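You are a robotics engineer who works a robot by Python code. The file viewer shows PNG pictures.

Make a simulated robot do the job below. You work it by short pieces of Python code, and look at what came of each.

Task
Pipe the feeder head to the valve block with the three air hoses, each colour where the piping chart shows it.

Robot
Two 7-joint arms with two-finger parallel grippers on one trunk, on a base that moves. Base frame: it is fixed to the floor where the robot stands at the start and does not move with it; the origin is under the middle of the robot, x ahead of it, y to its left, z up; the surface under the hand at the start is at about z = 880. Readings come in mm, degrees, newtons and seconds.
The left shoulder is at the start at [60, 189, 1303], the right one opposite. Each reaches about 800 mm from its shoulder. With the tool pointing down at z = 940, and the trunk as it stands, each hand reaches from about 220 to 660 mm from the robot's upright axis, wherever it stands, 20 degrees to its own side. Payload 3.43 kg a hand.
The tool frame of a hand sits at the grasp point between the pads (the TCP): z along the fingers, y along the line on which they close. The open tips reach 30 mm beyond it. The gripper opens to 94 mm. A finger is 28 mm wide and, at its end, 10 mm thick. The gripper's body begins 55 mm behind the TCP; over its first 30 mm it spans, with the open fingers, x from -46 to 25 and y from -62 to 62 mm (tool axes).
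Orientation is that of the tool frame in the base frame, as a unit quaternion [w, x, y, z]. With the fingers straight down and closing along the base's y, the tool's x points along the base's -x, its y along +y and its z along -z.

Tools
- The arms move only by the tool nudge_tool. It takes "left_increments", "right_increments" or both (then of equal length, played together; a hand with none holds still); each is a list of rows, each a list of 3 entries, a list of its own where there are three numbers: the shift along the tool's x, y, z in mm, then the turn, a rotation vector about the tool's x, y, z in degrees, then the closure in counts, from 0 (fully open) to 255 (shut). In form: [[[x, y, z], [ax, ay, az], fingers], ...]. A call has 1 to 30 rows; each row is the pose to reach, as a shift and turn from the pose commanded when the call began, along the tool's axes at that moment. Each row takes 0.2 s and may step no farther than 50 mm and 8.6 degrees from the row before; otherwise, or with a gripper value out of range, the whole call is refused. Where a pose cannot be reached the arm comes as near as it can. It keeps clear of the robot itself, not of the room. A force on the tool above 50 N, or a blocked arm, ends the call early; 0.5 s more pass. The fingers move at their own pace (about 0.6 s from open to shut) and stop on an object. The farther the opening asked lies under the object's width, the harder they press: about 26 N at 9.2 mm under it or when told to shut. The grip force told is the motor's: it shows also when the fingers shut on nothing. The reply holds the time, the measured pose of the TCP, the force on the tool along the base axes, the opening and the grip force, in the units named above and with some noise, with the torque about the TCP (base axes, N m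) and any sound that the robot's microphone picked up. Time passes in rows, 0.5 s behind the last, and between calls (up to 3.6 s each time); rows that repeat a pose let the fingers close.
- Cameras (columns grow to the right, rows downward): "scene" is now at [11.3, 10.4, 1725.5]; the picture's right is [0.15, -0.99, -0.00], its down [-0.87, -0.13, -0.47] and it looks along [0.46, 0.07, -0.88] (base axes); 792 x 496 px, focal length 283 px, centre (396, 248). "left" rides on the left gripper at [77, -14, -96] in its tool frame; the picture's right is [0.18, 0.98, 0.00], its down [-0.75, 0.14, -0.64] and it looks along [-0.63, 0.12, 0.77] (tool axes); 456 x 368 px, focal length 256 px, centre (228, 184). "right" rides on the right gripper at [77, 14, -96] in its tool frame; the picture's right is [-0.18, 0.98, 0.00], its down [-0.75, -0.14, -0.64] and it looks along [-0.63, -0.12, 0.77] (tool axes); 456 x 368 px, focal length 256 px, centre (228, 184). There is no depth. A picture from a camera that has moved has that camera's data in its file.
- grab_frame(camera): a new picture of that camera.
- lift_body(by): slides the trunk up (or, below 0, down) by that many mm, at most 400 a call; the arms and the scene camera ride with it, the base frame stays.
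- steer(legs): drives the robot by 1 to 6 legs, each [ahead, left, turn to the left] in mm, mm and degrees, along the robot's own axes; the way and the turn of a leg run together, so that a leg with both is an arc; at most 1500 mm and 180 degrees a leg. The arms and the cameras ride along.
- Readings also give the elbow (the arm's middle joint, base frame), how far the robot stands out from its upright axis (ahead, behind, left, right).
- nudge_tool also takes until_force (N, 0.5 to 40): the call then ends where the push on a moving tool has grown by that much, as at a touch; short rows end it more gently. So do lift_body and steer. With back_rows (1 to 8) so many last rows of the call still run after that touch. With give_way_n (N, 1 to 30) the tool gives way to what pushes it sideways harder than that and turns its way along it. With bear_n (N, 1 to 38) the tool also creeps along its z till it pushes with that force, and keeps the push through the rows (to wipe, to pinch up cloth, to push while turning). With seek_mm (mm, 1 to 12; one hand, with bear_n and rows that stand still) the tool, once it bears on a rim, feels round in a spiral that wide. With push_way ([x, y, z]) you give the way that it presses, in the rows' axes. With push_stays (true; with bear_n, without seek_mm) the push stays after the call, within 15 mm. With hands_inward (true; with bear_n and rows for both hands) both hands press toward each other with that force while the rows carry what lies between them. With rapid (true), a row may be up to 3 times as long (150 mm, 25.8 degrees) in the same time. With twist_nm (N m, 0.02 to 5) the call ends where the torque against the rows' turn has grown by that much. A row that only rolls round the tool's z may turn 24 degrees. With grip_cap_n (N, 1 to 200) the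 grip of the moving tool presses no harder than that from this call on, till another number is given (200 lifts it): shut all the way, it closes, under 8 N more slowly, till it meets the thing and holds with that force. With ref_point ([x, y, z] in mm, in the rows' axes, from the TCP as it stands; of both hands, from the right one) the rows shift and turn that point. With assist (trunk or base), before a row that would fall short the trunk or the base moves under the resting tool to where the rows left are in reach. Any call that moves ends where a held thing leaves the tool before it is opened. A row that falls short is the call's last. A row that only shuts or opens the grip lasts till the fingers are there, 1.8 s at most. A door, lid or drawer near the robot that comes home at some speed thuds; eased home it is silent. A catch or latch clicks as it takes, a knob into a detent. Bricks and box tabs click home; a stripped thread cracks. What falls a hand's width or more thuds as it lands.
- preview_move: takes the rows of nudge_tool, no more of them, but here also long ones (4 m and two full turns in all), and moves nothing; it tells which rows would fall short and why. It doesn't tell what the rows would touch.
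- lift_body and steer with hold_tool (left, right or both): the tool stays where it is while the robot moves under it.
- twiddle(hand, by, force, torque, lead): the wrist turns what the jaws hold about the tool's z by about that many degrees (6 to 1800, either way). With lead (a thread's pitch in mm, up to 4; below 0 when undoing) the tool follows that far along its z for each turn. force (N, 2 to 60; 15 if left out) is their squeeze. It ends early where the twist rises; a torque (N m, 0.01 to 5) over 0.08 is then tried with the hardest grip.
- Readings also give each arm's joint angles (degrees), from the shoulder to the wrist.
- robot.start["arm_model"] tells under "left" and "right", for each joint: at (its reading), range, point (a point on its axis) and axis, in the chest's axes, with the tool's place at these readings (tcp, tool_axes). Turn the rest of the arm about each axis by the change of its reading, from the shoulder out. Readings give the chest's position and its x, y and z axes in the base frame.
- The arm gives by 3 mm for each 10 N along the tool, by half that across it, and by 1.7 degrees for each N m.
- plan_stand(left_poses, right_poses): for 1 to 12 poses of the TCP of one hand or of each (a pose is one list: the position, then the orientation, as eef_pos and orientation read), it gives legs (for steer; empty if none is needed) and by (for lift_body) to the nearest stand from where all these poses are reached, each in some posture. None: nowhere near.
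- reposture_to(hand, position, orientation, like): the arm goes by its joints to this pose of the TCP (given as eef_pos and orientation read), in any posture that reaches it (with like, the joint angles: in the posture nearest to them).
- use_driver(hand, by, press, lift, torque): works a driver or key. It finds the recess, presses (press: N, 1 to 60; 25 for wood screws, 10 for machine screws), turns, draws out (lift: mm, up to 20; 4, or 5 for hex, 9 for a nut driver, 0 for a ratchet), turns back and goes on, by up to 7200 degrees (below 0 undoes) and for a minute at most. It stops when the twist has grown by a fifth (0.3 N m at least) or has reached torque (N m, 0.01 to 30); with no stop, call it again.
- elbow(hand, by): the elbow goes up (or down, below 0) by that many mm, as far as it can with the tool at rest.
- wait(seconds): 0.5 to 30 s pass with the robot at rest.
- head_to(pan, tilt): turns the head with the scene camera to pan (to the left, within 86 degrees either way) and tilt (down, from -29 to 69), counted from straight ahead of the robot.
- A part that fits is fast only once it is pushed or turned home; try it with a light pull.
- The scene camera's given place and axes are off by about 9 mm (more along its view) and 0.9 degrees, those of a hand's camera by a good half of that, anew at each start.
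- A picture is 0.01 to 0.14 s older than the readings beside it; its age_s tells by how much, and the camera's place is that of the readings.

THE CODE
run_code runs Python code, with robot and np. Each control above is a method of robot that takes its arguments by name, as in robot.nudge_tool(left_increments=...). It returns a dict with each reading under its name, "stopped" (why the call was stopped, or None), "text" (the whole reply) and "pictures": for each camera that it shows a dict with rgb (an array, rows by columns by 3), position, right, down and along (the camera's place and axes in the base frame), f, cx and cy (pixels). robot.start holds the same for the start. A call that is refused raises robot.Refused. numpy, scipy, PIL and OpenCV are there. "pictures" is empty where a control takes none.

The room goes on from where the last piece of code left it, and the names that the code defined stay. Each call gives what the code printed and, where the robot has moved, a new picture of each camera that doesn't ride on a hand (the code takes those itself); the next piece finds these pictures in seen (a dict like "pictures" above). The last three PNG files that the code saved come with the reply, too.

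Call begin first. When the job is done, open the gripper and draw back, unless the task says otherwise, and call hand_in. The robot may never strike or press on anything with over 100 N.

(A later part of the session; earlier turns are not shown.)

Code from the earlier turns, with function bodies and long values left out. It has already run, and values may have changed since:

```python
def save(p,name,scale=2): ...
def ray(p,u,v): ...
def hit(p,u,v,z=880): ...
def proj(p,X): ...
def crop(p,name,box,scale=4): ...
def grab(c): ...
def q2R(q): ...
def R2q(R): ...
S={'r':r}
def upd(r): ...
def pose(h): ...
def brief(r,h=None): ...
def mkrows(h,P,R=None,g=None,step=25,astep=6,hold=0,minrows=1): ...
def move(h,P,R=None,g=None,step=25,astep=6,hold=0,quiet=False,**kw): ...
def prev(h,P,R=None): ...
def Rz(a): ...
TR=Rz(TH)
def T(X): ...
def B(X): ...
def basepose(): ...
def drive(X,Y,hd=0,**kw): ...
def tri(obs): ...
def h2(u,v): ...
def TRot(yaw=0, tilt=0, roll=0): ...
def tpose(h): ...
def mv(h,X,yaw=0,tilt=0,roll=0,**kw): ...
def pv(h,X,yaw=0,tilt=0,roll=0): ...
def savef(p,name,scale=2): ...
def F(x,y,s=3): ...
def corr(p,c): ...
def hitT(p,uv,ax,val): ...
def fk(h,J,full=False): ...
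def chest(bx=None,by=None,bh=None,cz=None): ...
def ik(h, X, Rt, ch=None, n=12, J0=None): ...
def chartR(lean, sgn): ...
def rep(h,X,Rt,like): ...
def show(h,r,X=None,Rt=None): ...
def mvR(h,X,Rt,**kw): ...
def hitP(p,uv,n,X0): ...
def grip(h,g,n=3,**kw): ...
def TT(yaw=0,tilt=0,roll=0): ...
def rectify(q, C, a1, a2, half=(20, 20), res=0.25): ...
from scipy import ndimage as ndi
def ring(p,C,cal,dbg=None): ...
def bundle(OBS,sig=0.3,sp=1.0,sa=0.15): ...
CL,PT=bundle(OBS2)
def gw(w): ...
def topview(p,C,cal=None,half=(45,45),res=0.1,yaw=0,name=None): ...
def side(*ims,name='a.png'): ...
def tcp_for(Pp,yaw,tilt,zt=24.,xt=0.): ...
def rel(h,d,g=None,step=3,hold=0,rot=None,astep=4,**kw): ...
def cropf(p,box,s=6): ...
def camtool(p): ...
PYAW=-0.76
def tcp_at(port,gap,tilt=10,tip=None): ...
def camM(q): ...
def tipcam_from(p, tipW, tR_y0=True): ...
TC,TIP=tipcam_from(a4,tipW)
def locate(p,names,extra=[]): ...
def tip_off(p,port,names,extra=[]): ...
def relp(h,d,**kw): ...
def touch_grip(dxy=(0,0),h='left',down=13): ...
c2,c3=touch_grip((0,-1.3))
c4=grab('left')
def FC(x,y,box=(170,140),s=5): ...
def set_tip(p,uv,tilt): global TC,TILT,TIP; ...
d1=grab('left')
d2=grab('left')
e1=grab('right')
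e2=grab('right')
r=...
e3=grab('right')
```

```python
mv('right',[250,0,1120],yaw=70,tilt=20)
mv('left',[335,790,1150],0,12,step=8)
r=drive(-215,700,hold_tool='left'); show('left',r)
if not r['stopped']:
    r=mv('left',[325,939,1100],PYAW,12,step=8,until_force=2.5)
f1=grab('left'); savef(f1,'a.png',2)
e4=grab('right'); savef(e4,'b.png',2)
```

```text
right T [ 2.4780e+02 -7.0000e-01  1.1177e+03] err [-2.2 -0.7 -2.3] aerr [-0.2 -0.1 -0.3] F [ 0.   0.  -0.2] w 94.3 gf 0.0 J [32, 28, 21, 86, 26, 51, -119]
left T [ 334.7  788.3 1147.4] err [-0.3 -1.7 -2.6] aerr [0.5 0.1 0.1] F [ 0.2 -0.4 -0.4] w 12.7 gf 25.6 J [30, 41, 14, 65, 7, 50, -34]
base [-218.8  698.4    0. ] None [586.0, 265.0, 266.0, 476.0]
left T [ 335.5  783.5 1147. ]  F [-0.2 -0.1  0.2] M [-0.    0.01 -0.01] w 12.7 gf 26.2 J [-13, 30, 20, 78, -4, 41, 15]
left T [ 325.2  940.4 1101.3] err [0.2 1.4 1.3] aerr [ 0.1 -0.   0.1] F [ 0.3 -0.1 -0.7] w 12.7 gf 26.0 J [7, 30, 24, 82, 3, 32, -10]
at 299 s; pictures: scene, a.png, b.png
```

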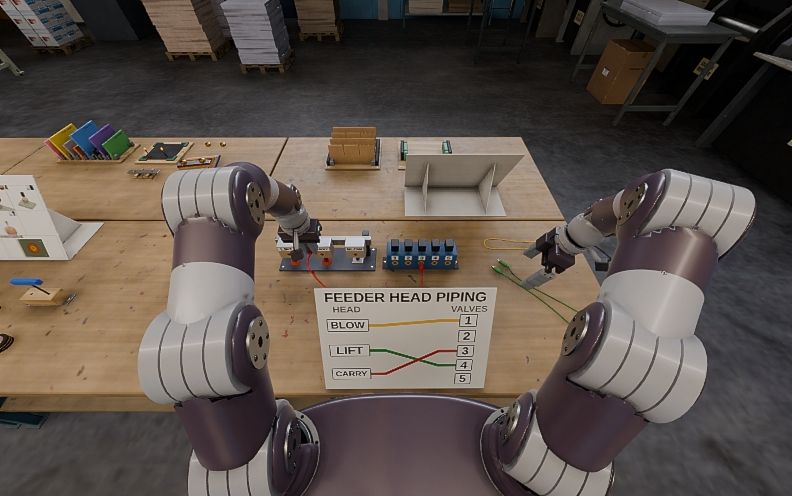

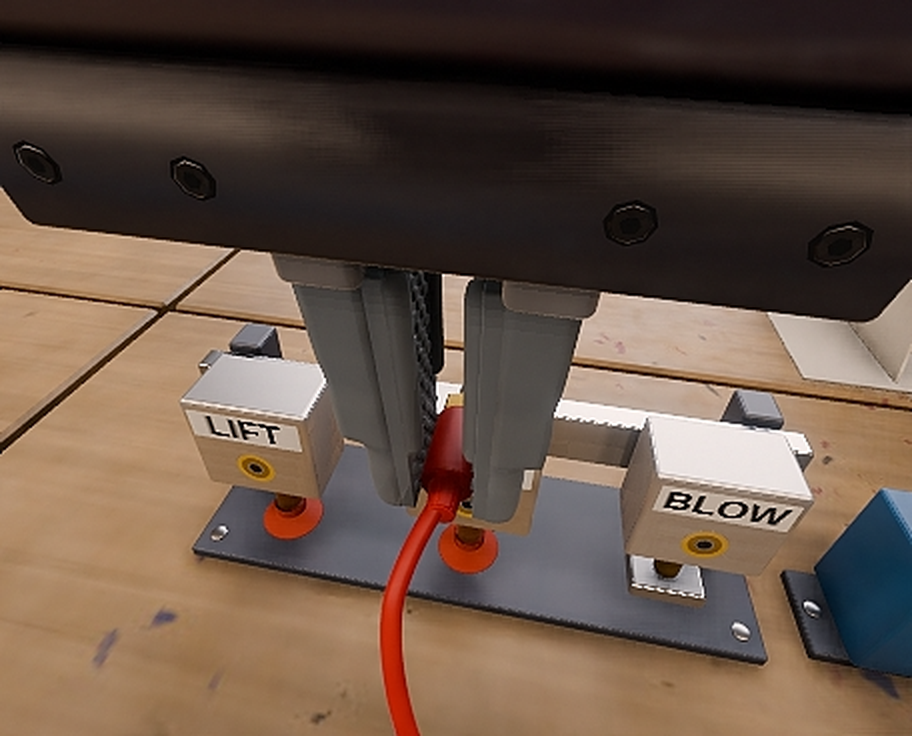

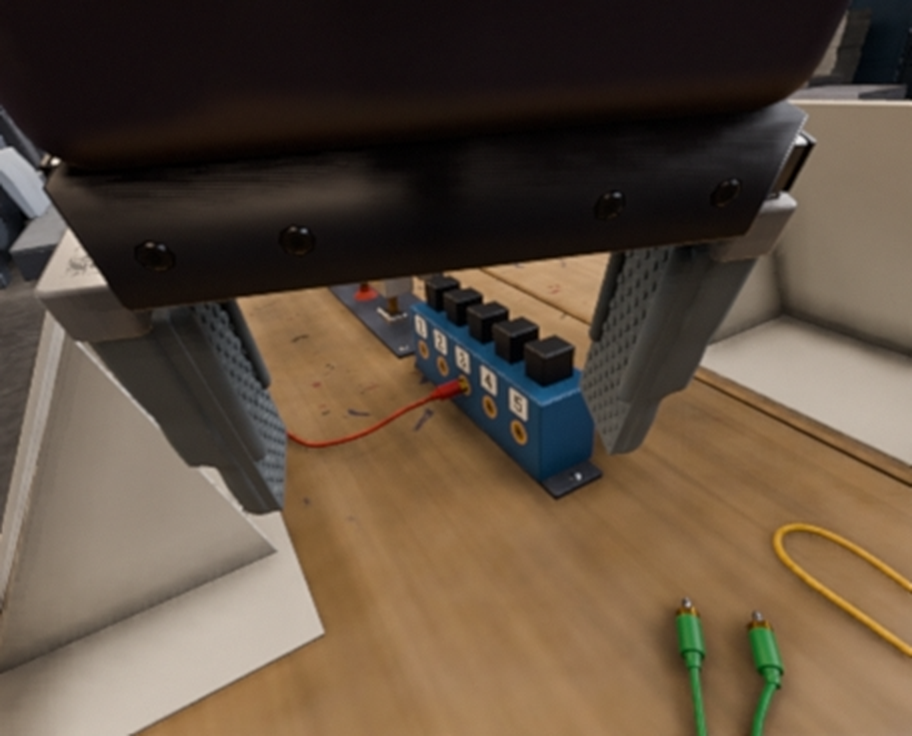

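```python
def ring(p,C,cal,dbg=None):
    q=corr(p,cal)
    im,s,t=rectify(q,C,(0,-1,0),(0,0,-1),(17,17))
    f=im.astype(float)+4; y=(f[...,0]-f[...,2])/(f[...,0]+f[...,2])
    rr=np.hypot(*np.meshgrid(s,t)); bg=np.median(y[(rr>13.5)&(rr<16)]); fg=np.percentile(y[rr<12],85)
    if fg<0.45: return None
    m=(y>max((bg+fg)/2,0.36))&(f[...,1]>0.5*f[...,0])
    lab,n=ndi.label(ndi.binary_fill_holes(ndi.binary_opening(m,iterations=2)))
    best=None
    for k in range(1,n+1):
        mm=lab==k; A=mm.sum()*0.0625
        if A<240 or A>400: continue
        if mm[0].any() or mm[-1].any() or mm[:,0].any() or mm[:,-1].any(): continue
        ii,jj=np.nonzero(mm); ev=np.sqrt(np.linalg.eigvalsh(np.cov(np.stack([s[jj],t[ii]]))))*2
        if ev[0]/ev[1]<0.87: continue
        best=(s[jj].mean(),t[ii].mean(),ev)
    if best is None: return None
    X=np.array(C,float)+np.array([0,-best[0],-best[1]])
    return proj(q,B(X)),best
locate(f1,['LIFT','BLOW'])
mv('left',tcp_at('CARRY',14,12)+[0,0,30],PYAW,12,step=8,until_force=3)
f2=grab('left'); d,q=tip_off(f2,'CARRY',['LIFT','BLOW'])
mv('left',tcp_at('CARRY',14,12),PYAW,12,step=6,until_force=3)
f3=grab('left'); d,q=tip_off(f3,'CARRY',['LIFT','BLOW'])
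savef(f3,'a.png',3)
side(cropf(c4,(170,140,290,300)),cropf(f3,(170,140,290,300)),name='b.png')
```

```text
ring BLOW [-0.1  1. ] [8.8 9.6]
 shift [ 0.33 -0.31  0.39 -0.02 -0.02 -0.  ] res [-0.01  0.01]
left T [ 345.9  939.  1026.9] err [-1.9 -0.4 -0.5] aerr [-0.2  0.1  0. ] F [ 0.2  0.1 -1.1] w 12.7 gf 26.0 J [7, 42, 25, 73, 4, 27, -11]
 ring LIFT [-0.9 -0.4] [9.4 9.7]
 ring BLOW [0.5 0.1] [9.7 9.8]
 shift [ 0.83 -0.14 -0.92 -0.06  0.    0.05] res [-0.02 -0.05  0.01  0.04]
 tip [ 380.9  936.7 1004.1] to port (in, left, up) [ 14.3   2.2 -29.7]
left T [348.5 939.3 997.2] err [ 0.7 -0.1 -0.2] aerr [-0.2  0.1  0. ] F [-0.2  0.7  0.3] w 12.7 gf 26.3 J [7, 47, 26, 71, 5, 25, -12]
 ring LIFT [0.9 0.5] [9.4 9.6]
 ring BLOW [0.3 1.3] [9.6 9.8]
 shift [-0.34  0.35  1.13 -0.1  -0.02  0.11] res [ 0.03 -0.06 -0.02  0.07]
 tip [383.2 937.6 974.8] to port (in, left, up) [12.   1.3 -0.4]
at 305 s; pictures: scene, a.png, b.png
```

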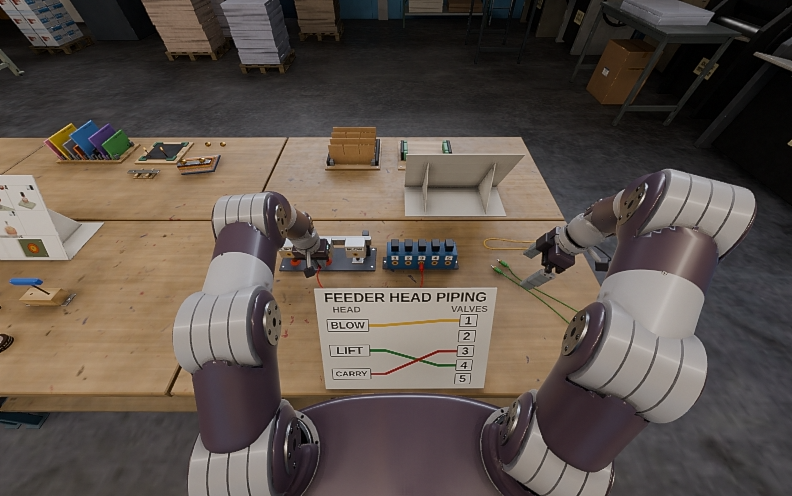

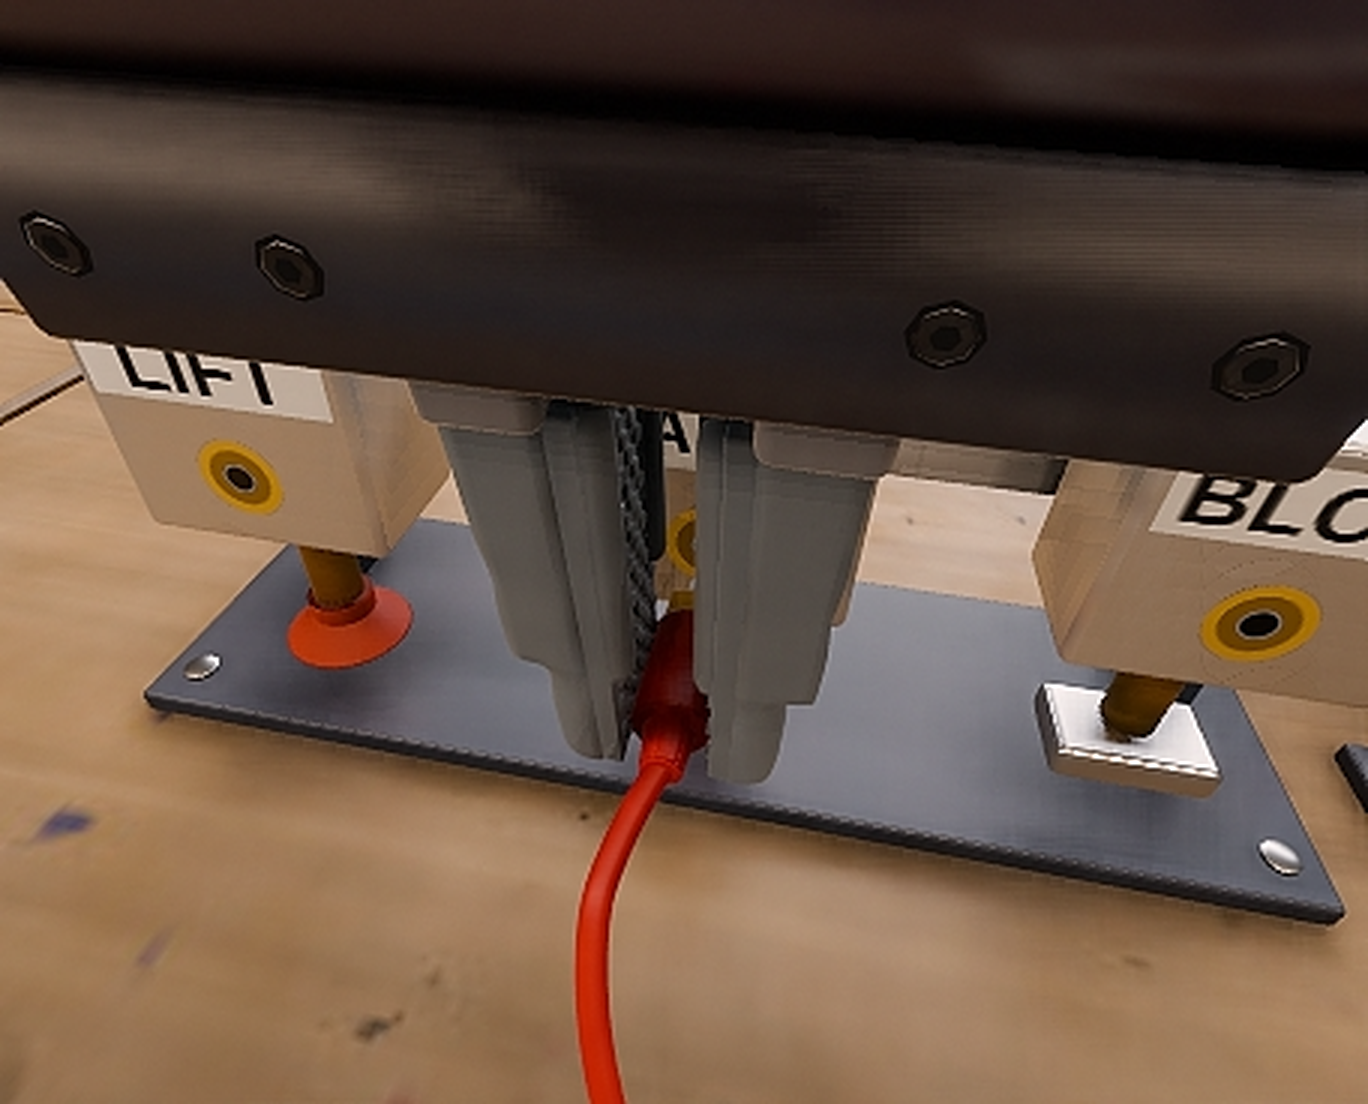

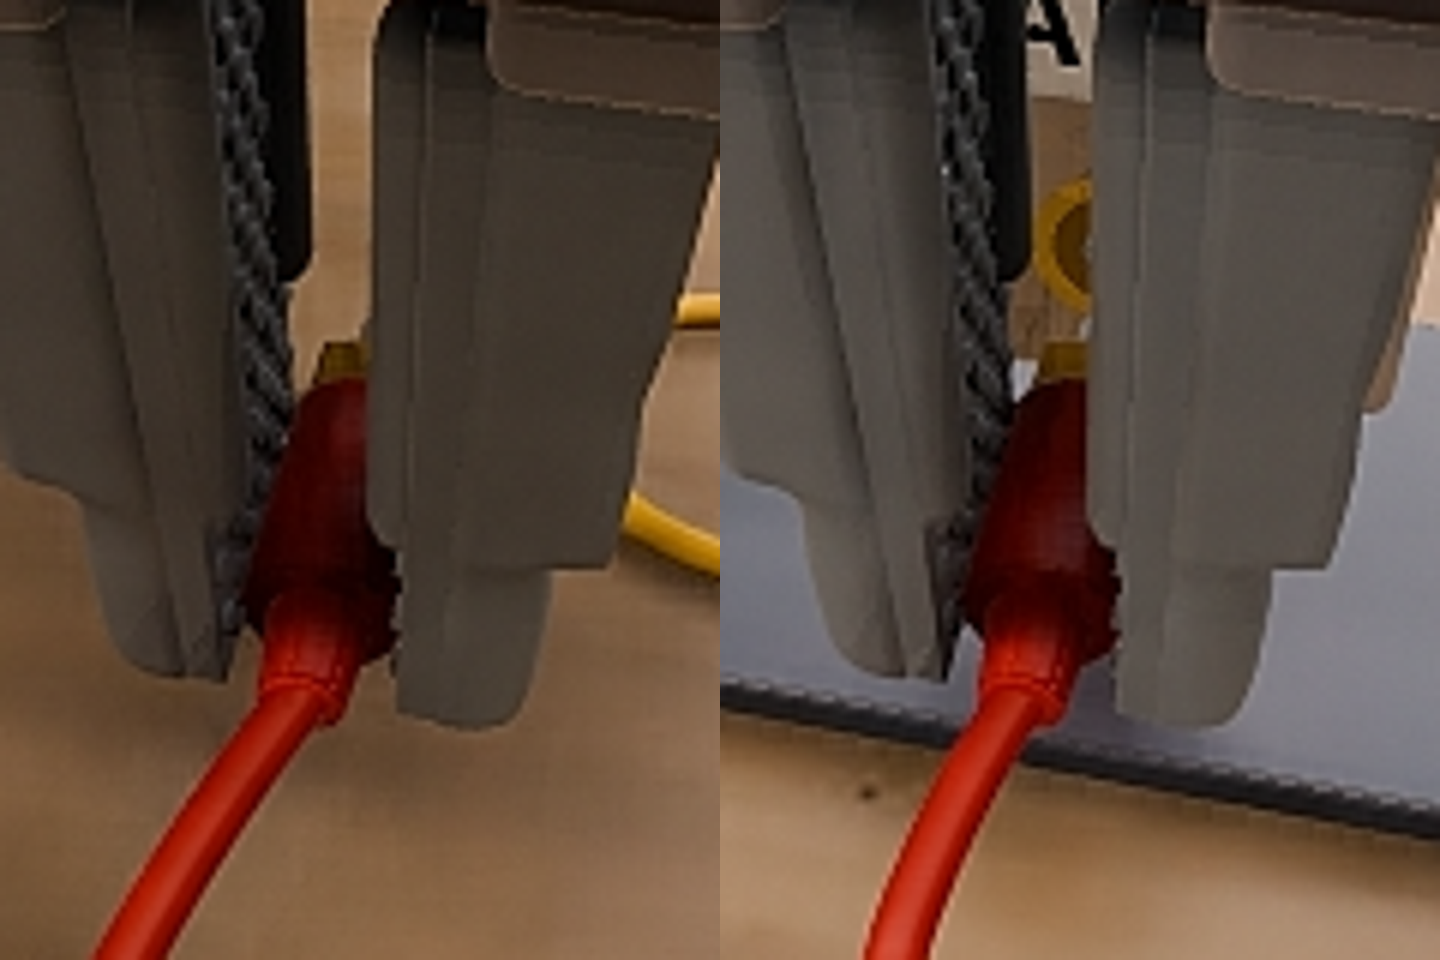

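```python
def align(port,names,gap=3.5,zb=0.5,n=3):
    for i in range(n):
        d,q=tip_off(grab('left'),port,names)
        if abs(d[1])<0.35 and abs(d[2]-zb)<0.4 and d[0]<gap+1.5: break
        r=relp('left',[d[0]-gap,d[1],d[2]-zb],step=1.5,until_force=3)
        if r['stopped']: break
    return d
def probe(port,names,dist=12,f=5):
    r=relp('left',[dist,0,0],step=0.7,until_force=f)
    p=grab('left'); d,q=tip_off(p,port,names); return d,p
align('CARRY',['LIFT','BLOW'])
d,f4=probe('CARRY',['LIFT','BLOW'])
side(cropf(f3,(170,140,290,300)),cropf(f4,(170,140,290,300)))
```

```text
ring LIFT [0.9 0.5] [9.4 9.6]
 ring BLOW [0.3 1.3] [9.6 9.9]
 shift [-0.33  0.34  1.13 -0.11 -0.02  0.11] res [ 0.03 -0.07 -0.02  0.07]
 tip [383.2 937.6 974.8] to port (in, left, up) [12.   1.4 -0.4]
left T [357.3 941.2 996.6]  F [-0.5  0.4 -0.6] M [-0.03  0.02  0.  ] w 12.7 gf 26.1 J [7, 49, 25, 69, 4, 26, -12]
 ring LIFT [-0.9  0.1] [9.4 9.6]
 ring BLOW [-0.8  0.9] [9.7 9.9]
 shift [ 0.11 -0.88  0.42 -0.13 -0.01  0.07] res [ 0.   -0.07 -0.02  0.06]
 tip [391.8 939.4 974.6] to port (in, left, up) [ 3.4 -0.6 -0.2]
left T [357.3 940.9 995.7]  F [-0.7  0.8 -0.4] M [ 0.01 -0.02 -0.03] w 12.7 gf 25.9 J [7, 49, 25, 69, 4, 26, -12]
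 ring LIFT [0.6 0.2] [9.3 9.6]
 ring BLOW [0.1 1. ] [9.7 9.8]
 shift [-0.21  0.13  0.79 -0.1  -0.01  0.09] res [ 0.02 -0.06 -0.01  0.06]
 tip [392.2 939.3 974.4] to port (in, left, up) [ 3.  -0.5  0. ]
left T [358.  939.2 994.4]  F [-0.4 -0.4  0.1] M [-0.02 -0.01  0.  ] w 12.7 gf 25.8 J [7, 49, 25, 69, 4, 26, -12]
left T [362.9 940.2 996.2]  F [-1.2  1.1  3.1] M [ 0.04 -0.01  0.06] w 12.7 gf 26.1 J [7, 50, 24, 67, 4, 27, -11]
STOPPED stopped in row 13 (left hand): the force on the tool changed by as much as was asked; the commanded pose now lies on the row's line, as far along as the tool got
  >> ["stopped in row 13 (left hand): the force on the tool changed by as much as was asked; the commanded pose now lies on the row's line, as far along as the tool got"]
 ring LIFT [0.2 0.2] [9.3 9.6]
 ring BLOW [-0.2  0.5] [9.6 9.8]
 shift [-0.17 -0.1   0.5  -0.05 -0.01  0.04] res [ 0.01 -0.02 -0.01  0.03]
 tip [397.6 938.4 974. ] to port (in, left, up) [-2.5  0.4  0.4]
at 311 s; pictures: scene, a.png
```

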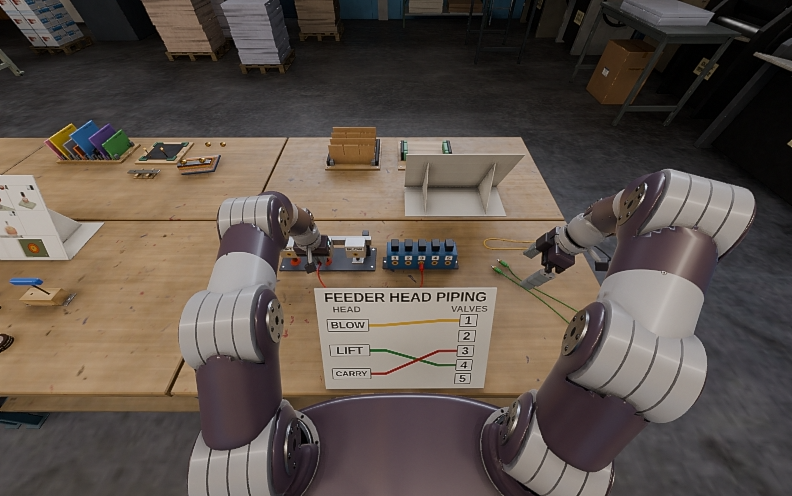

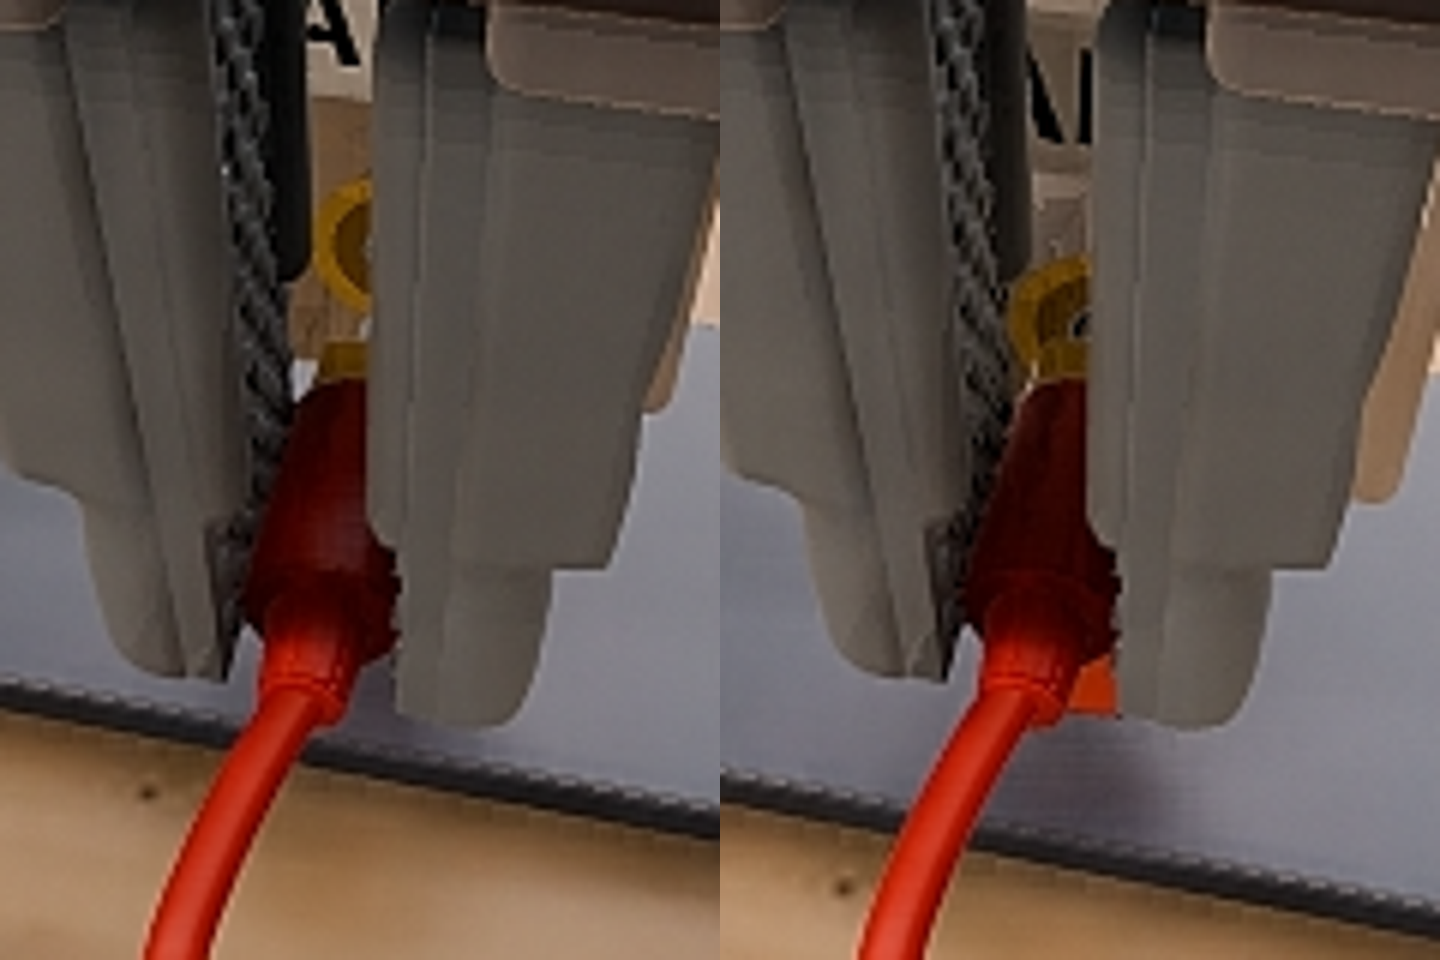

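```python
def Fp(r,h='left'): return Rz(PYAW).T@TR.T@np.array(r.get(h+'_mean force',r[h+'_force']))
def relax(n=3,tol=1.0):
    r=upd(robot.wait(seconds=0.5))
    for i in range(n):
        f=Fp(r)
        if abs(f[1])<tol and abs(f[2])<tol: break
        r=relp('left',[0,np.clip(f[1]*0.25,-1,1),np.clip(f[2]*0.3,-1,1)],hold=3)
    return r
relax()
d,f5=probe('CARRY',['LIFT','BLOW'],dist=6,f=6)
if d[0]<-3.5:
    relax()
    r=relp('left',[10.1+d[0]+3.6,0,0],step=0.6,until_force=15,hold=2)
    f6=grab('left'); d,q=tip_off(f6,'CARRY',['LIFT','BLOW'])
    side(cropf(f5,(170,140,290,300)),cropf(f6,(170,140,290,300)))
```

```text
left T [362.9 940.4 996.3]  F [-0.7 -0.1  0.8] M [ 0.01 -0.02  0.  ] w 12.7 gf 26.1 J [7, 50, 24, 67, 4, 27, -11]
left T [363.7 941.6 995.9]  F [-1.2 -1.  -1.1] M [ 0.    0.03 -0.02] w 12.7 gf 26.1 J [7, 50, 24, 67, 4, 28, -12]
STOPPED stopped in row 7 (left hand): the force on the tool changed by as much as was asked; the commanded pose now lies on the row's line, as far along as the tool got
  >> ["stopped in row 7 (left hand): the force on the tool changed by as much as was asked; the commanded pose now lies on the row's line, as far along as the tool got"]
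 ring LIFT [ 0.4 -0.1] [9.4 9.7]
 ring BLOW [ 1.2 -0.1] [ 9.7 10. ]
 shift [ 0.42  0.7  -0.42  0.02  0.    0.02] res [-0.   -0.    0.01  0.  ]
 tip [399.1 938.4 974.1] to port (in, left, up) [-3.9  0.3  0.3]
left T [363.7 941.7 995.9]  F [-0.6 -1.5 -1.2] M [-0.05  0.04 -0.03] w 12.7 gf 26.3 J [7, 50, 24, 67, 4, 28, -12]
left T [363.7 941.7 995.9]  F [-0.3 -1.8 -1.2] M [-0.02  0.03 -0.05] w 12.7 gf 26.0 J [7, 50, 24, 67, 4, 28, -12]
left T [363.7 941.6 995.8]  F [-3.   0.6  1.9] M [ 0.05 -0.02  0.01] w 12.7 gf 26.1 J [7, 50, 24, 67, 4, 28, -11]
left T [370.2 940.5 995.6]  F [-11.3   3.5   4.4] M [0.07 0.22 0.07] w 12.7 gf 25.8 J [7, 52, 22, 64, 3, 30, -10]
  >> ['heard: snap']
 ring LIFT [-0.6  2.2] [9.4 9.7]
 ring BLOW [0.5 2.8] [ 9.1 10.1]
 shift [ 0.48 -0.14  1.95 -0.07 -0.04  0.07] res [ 0.02 -0.03 -0.02  0.05]
 tip [404.4 937.8 974.6] to port (in, left, up) [-9.2  0.8 -0.2]
at 321 s; pictures: scene, a.png
```

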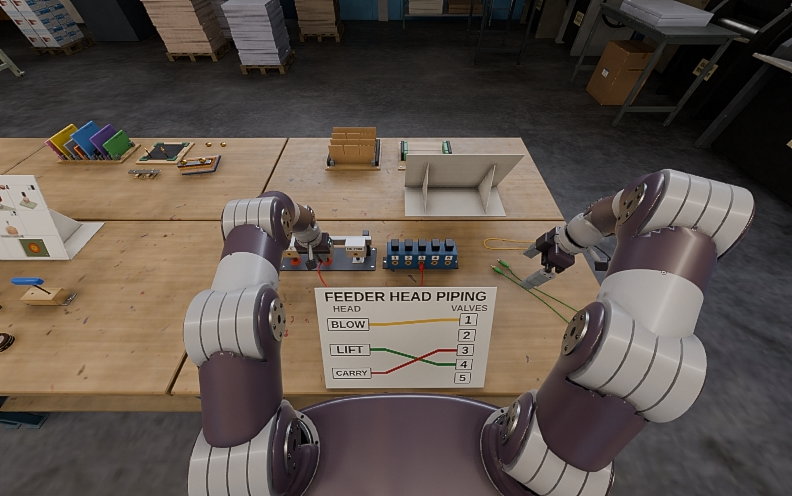

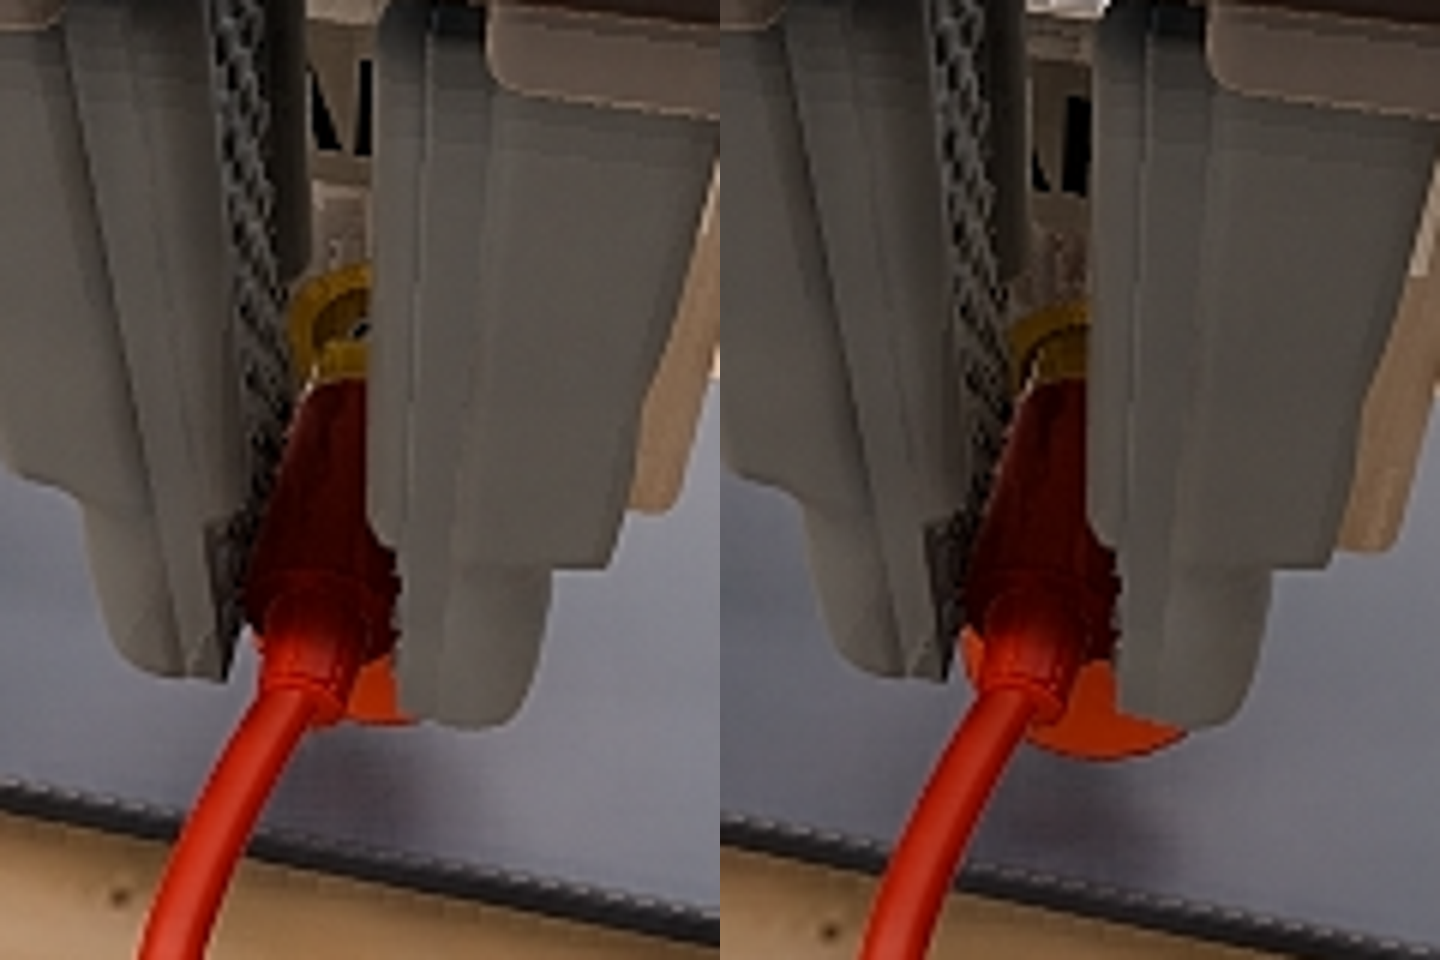

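```python
def unload_test_release(port=None,names=None,open_w=32):
    r=S['r']
    for i in range(4):
        f=Fp(r)
        if np.abs(f).max()<1.2: break
        r=relp('left',[np.clip(f[0]*0.38,-4,4),np.clip(f[1]*0.2,-1,1),np.clip(f[2]*0.15,-1,1)],step=0.8,hold=3)
    f=Fp(r)
    r=relp('left',[-1.4+f[0]*0.38,0,0],step=0.5,hold=3); f=Fp(r)
    if f[0]<1.5: r=relp('left',[-0.9,0,0],step=0.5,hold=3); f=Fp(r)
    print('PULL',f.round(1))
    if port: tip_off(grab('left'),port,names)
    if f[0]<1.5: print('NOT HELD'); return False
    relp('left',[f[0]*0.38,0,0],step=0.6,hold=2)
    grip('left',gw(open_w))
    relp('left',[-4,0,35],step=4)
    return True
ok=unload_test_release('CARRY',['LIFT','BLOW'])
f7=grab('left'); savef(f7,'a.png',3)
if ok:
    mv('left',[330,850,1110],0,5,g=0)
    f8=grab('left'); savef(f8,'b.png',3)
```

```text
left T [370.1 940.7 995.4]  F [-3.8  0.8  1.3] M [ 0.03  0.13 -0.01] w 12.7 gf 25.2 J [7, 52, 23, 65, 4, 29, -11]
left T [370.  940.6 995.3]  F [ 1.4  1.  -0.7] M [-0.   -0.02  0.02] w 12.7 gf 25.7 J [7, 51, 23, 66, 4, 28, -11]
left T [370.  940.6 995.3]  F [0.1 1.  1.9] M [ 0.01 -0.03  0.03] w 12.7 gf 26.0 J [7, 51, 23, 66, 4, 28, -11]
left T [369.9 940.6 995.3]  F [0.1 1.2 2.4] M [ 0.03 -0.04  0.04] w 12.7 gf 26.3 J [7, 51, 23, 66, 4, 28, -11]
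left T [369.9 940.7 995.2]  F [ 2.8 -1.2  2.5] M [-0.02 -0.12 -0.02] w 12.7 gf 26.2 J [7, 51, 23, 66, 4, 28, -11]
PULL [ 2.8 -1.2  2.5]
 ring LIFT [ 0.6 -0.1] [9.2 9.6]
 ring BLOW [-0.8  0.8] [ 9.1 10. ]
 shift [-0.65 -0.39  1.   -0.13 -0.01  0.1 ] res [ 0.02 -0.07 -0.02  0.06]
 tip [404.4 938.  974.6] to port (in, left, up) [-9.2  0.7 -0.2]
left T [369.9 940.6 995.3]  F [0.4 0.5 2.7] M [ 0.02 -0.04  0.03] w 12.7 gf 26.1 J [7, 51, 23, 66, 4, 28, -11]
left T [370.1 940.8 994.3]  F [ 0.  -0.1  0.6] M [-0.01 -0.02  0.01] w 31.8 gf 0.0 J [7, 51, 23, 66, 4, 28, -11]
left T [ 366.9  941.3 1030.9]  F [ 0.4  0.1 -0.2] M [-0.02  0.03 -0.02] w 31.8 gf 0.0 J [7, 46, 23, 69, 4, 31, -11]
left T [ 330.2  848.3 1110.3] err [ 0.2 -1.7  0.3] aerr [ 0.6  0.1 -0. ] F [-0.2 -0.9  0.3] w 93.8 gf 0.0 J [-5, 35, 20, 76, -1, 44, 5]
at 333 s; pictures: scene, a.png, b.png
```

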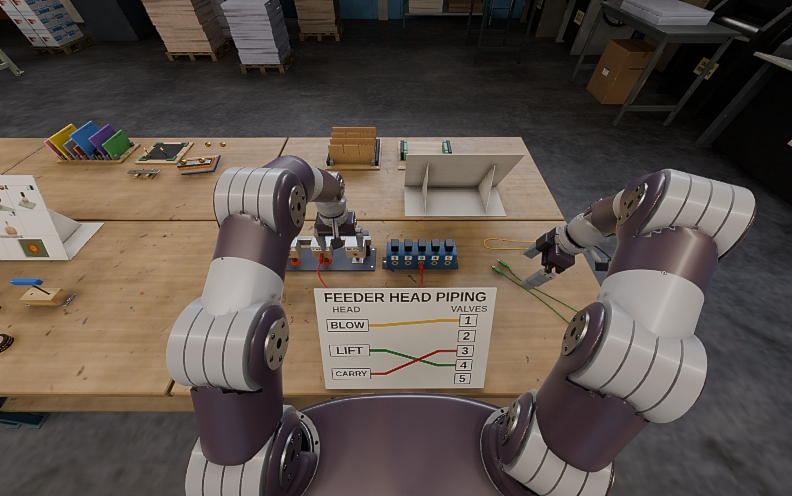

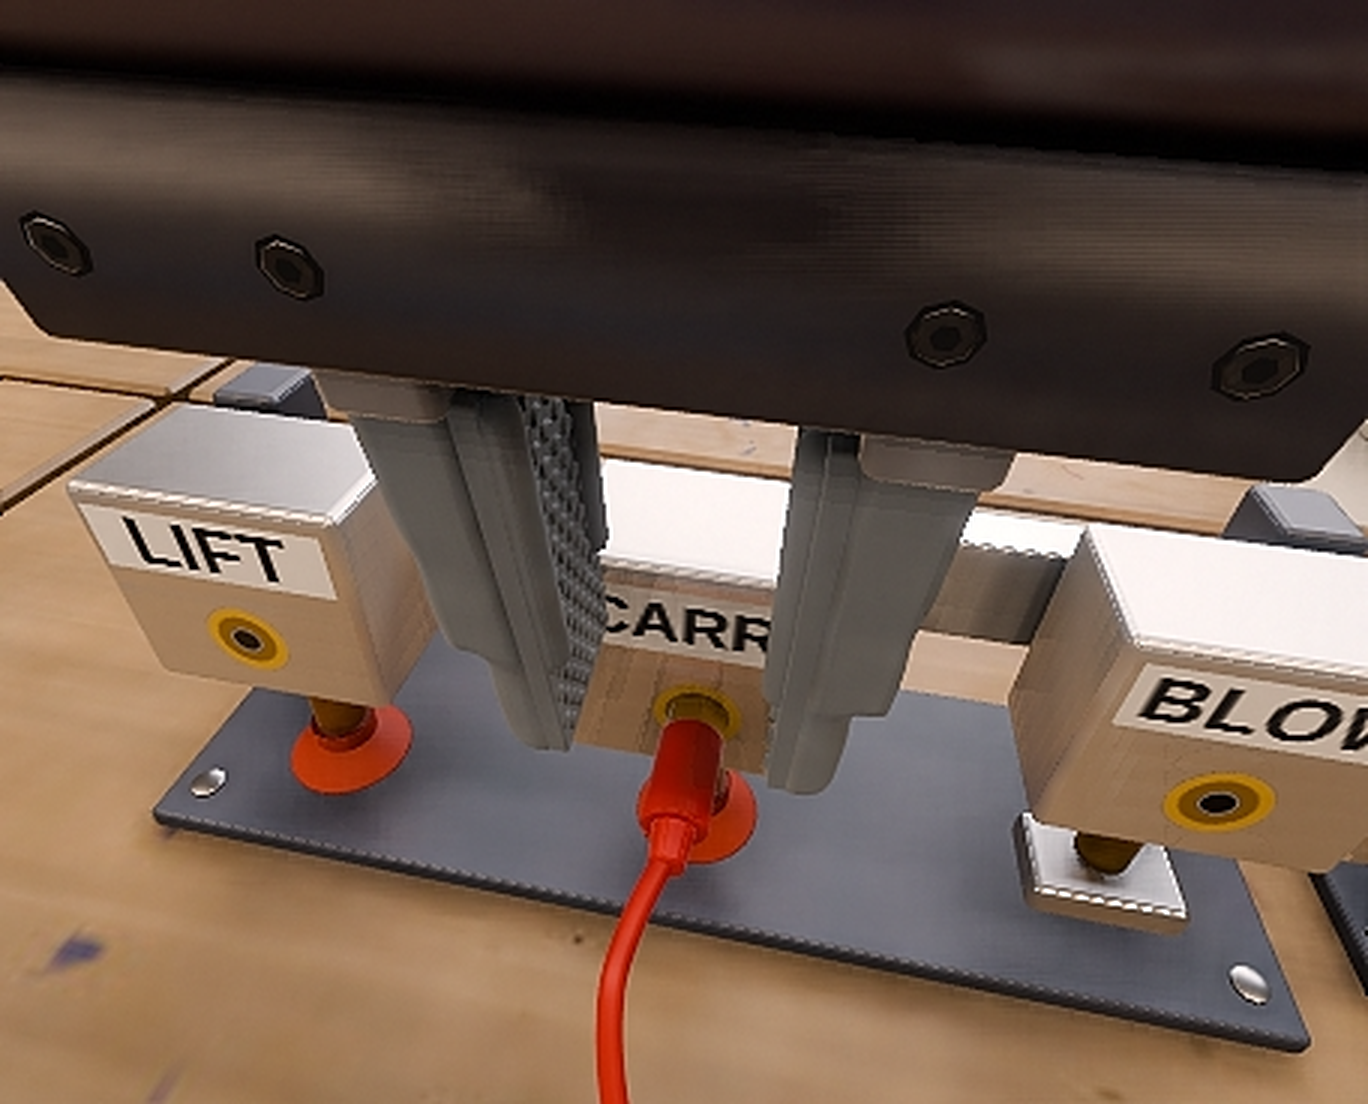

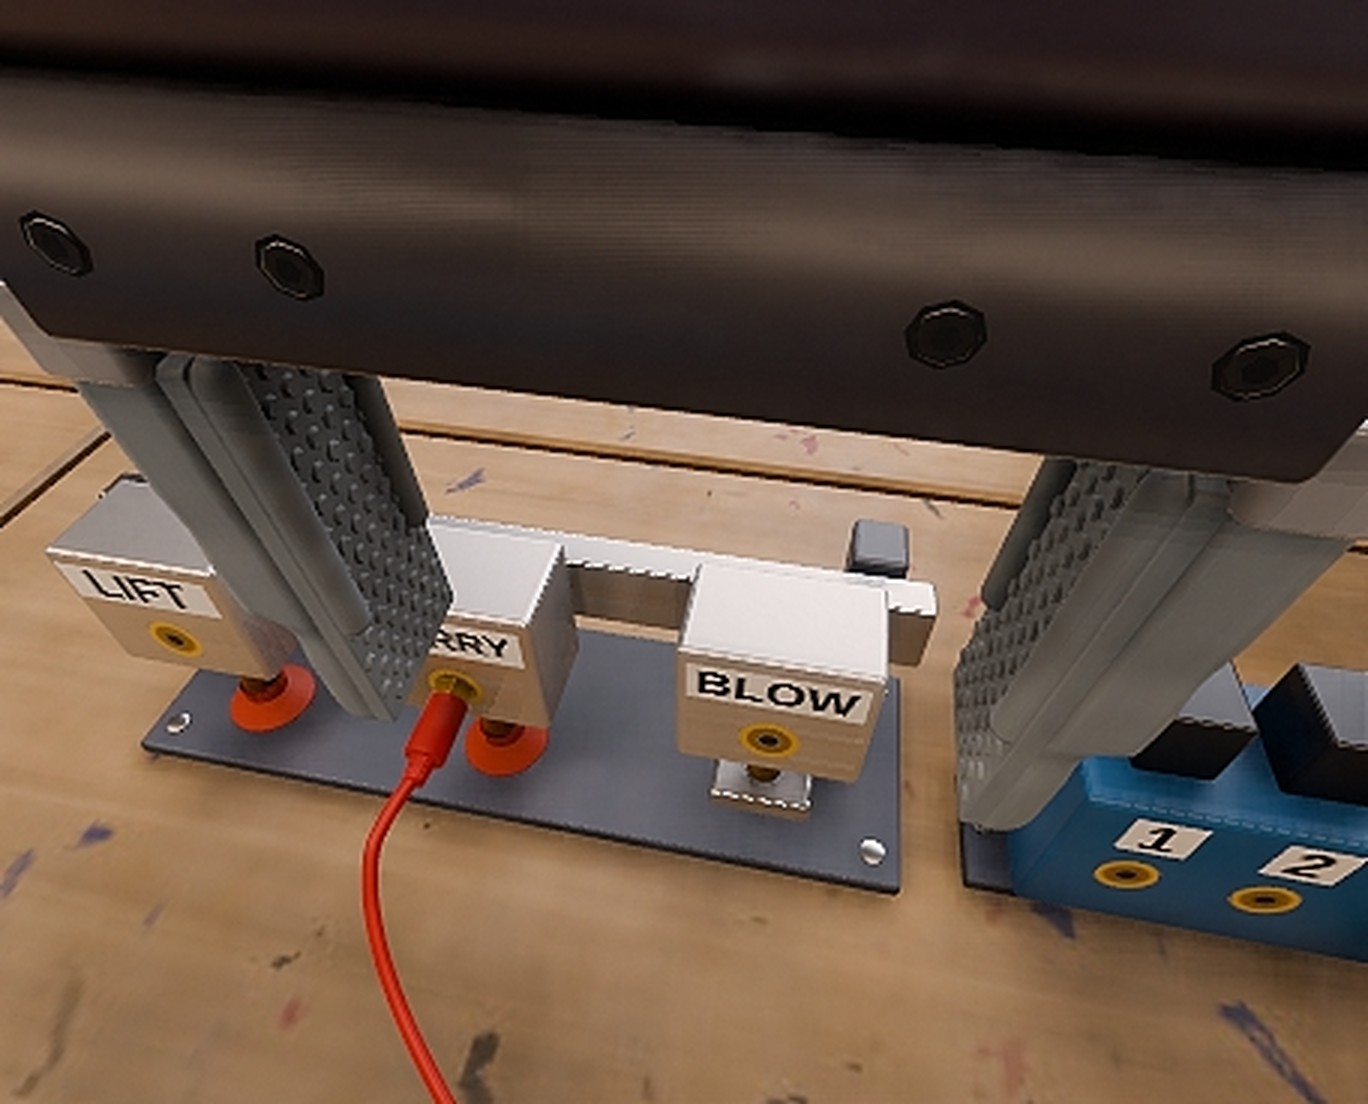

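```python
mv('left',[365,870,1160],0,12)
drive(-245,700)
drive(-245,215)
mv('left',[375,320,1060],20,10)
g1=grab('left'); savef(g1,'a.png',3)
topview(g1,[400,320,889],half=(60,60),res=0.125,name='b.png')
```

```text
left T [ 363.2  870.2 1158. ] err [-1.8  0.2 -2. ] aerr [-0.2  0.2 -0.2] F [ 0.2 -0.3  0.3] w 93.8 gf 0.2 J [-2, 33, 17, 72, 0, 45, 2]
base [-2.443e+02  6.957e+02  3.000e-01] None [613.0, 253.0, 255.0, 475.0]
base [-238.7  207.3    0.5] None [614.0, 253.0, 259.0, 477.0]
left T [ 374.6  322.  1059.2] err [-0.4  2.  -0.8] aerr [ 0.1 -0.   0.2] F [-0.5  0.1 -0.3] w 93.8 gf 0.1 J [-10, 54, 15, 56, -7, 46, 34]
at 340 s; pictures: scene, a.png, b.png
```

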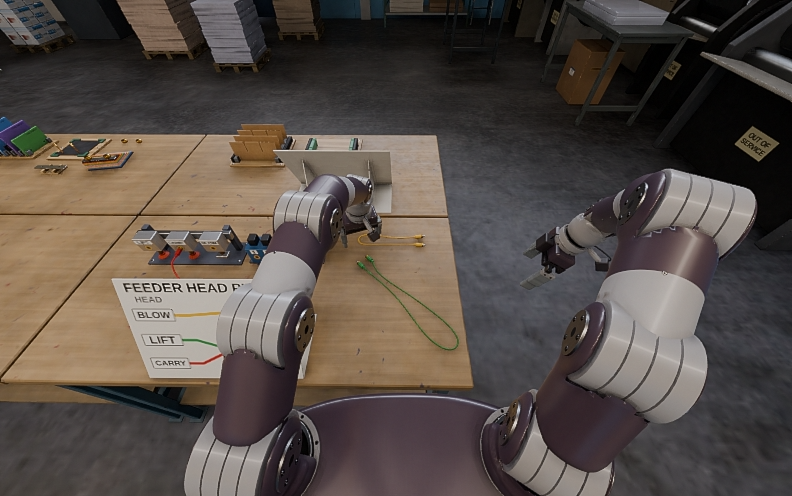

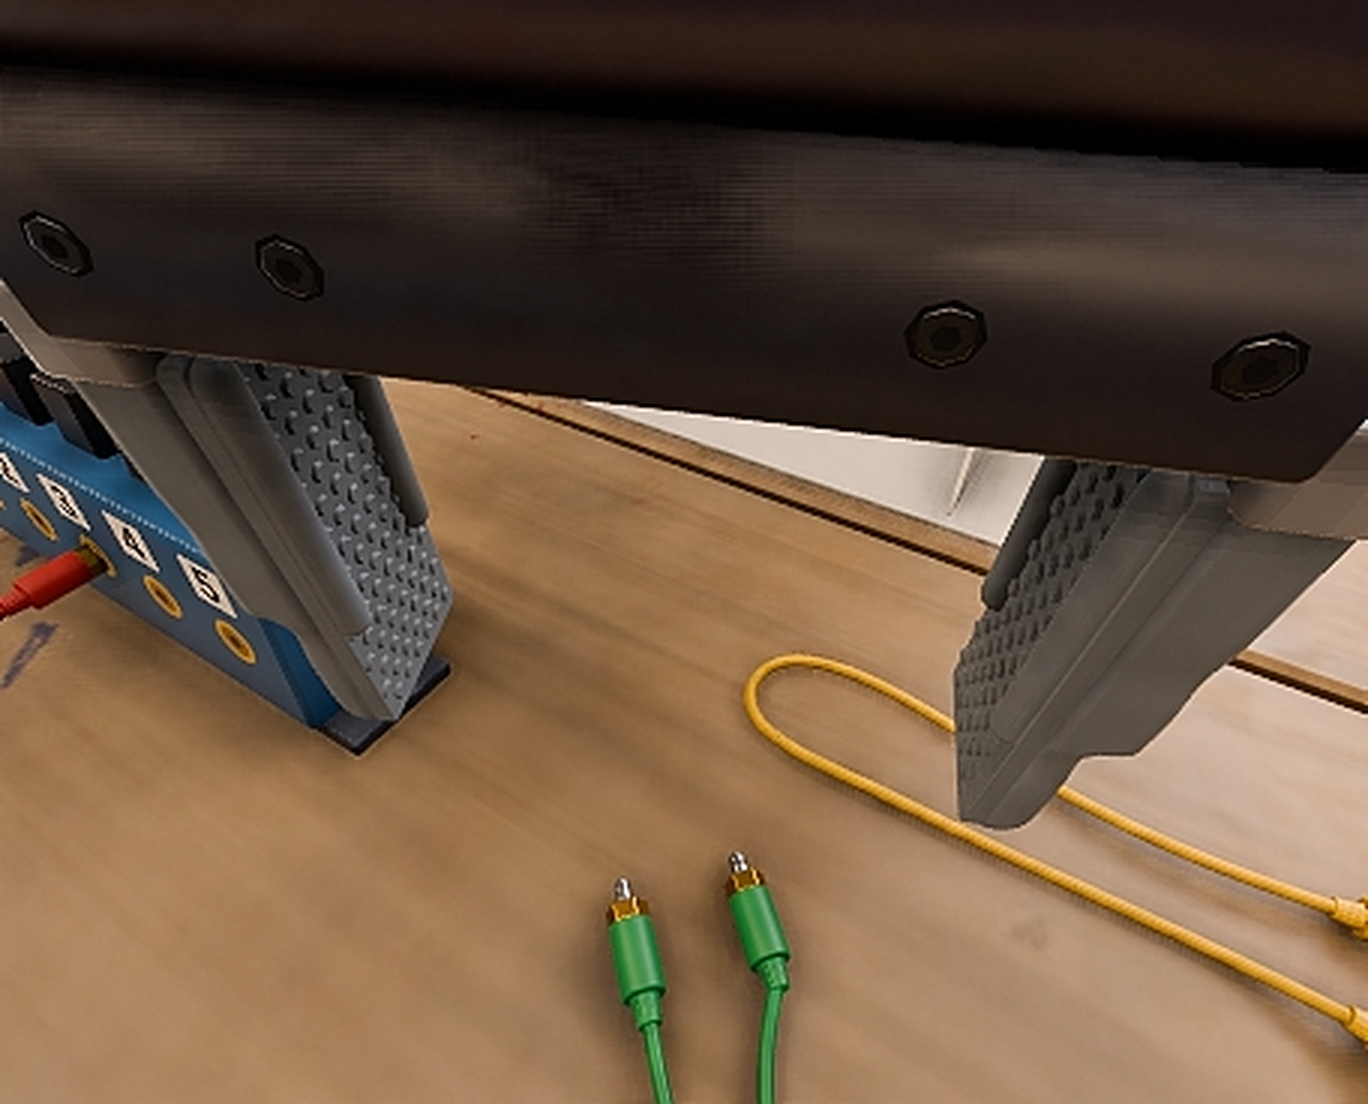

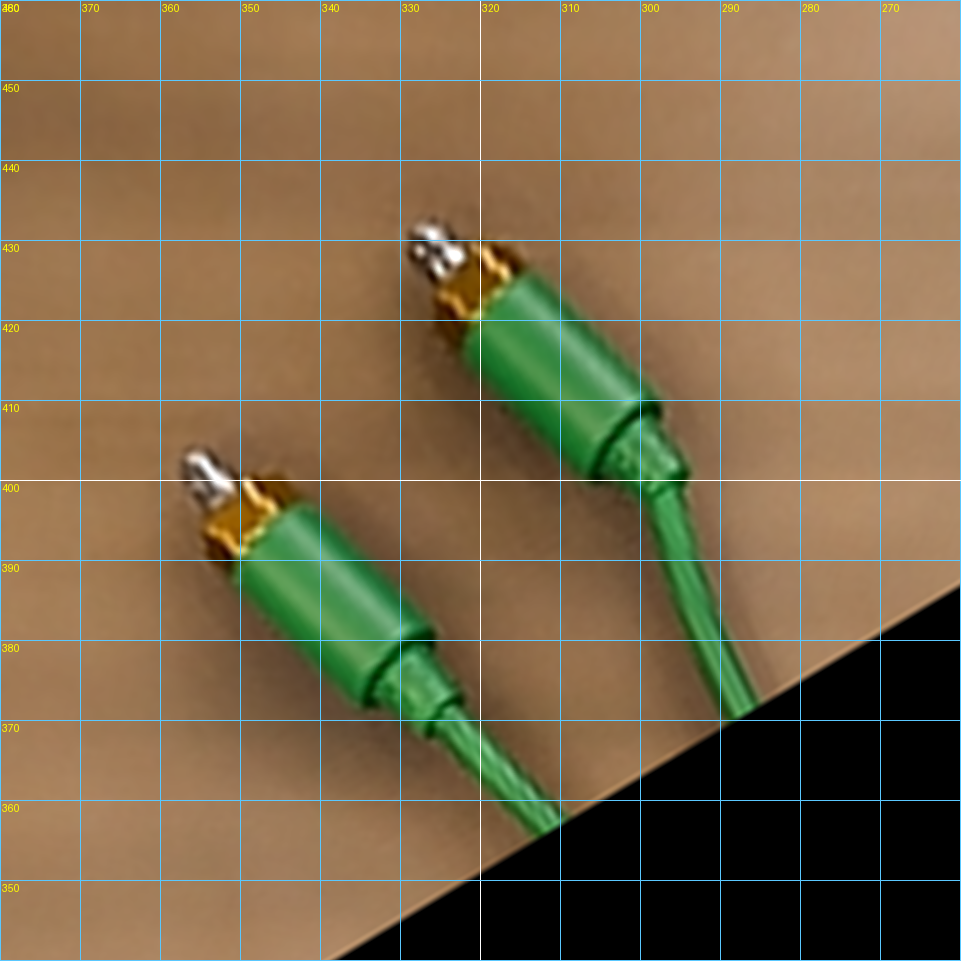

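```python
def hover(tip,yaw,tilt=10,up=22,name='a.png',w=31):
    u=Rz(yaw)@np.array([1,0,0.]); C=np.array([tip[0],tip[1],889.])-29.5*u
    Xp=tcp_for(C,yaw,tilt)
    print('IK',[s.round().astype(int).tolist() for s in ik('left',Xp,TT(yaw,tilt),n=1)])
    mv('left',Xp+[0,0,up+60],yaw,tilt,g=gw(w),step=15)
    mv('left',Xp+[0,0,up],yaw,tilt,hold=1,step=10,until_force=4)
    p=grab('left')
    tp,tR=camtool(p); Cg=tp+tR@np.array([0,0,24.]); Cg[2]=889
    side(cropf(p,(150,130,310,330),4),topview(p,Cg,yaw=yaw,half=(40,40)),name=name)
    return p
g2=hover((403.3,356.2),44.3)
```

```text
IK [[-10, 85, 1, 44, -12, 44, 62]]
left T [378.7 332.5 994.3] err [-0.5 -0.2 -0.3] aerr [-0.  -0.1 -0.1] F [-1.   0.6  0. ] w 30.8 gf 0.1 J [-10, 66, 14, 48, -11, 47, 60]
left T [378.7 332.3 935.3] err [-0.5 -0.4  0.7] aerr [-0.1  0.1 -0.1] F [0.1 0.2 0.2] w 30.8 gf 0.0 J [-10, 75, 13, 42, -11, 45, 61]
at 345 s; pictures: scene, a.png
```

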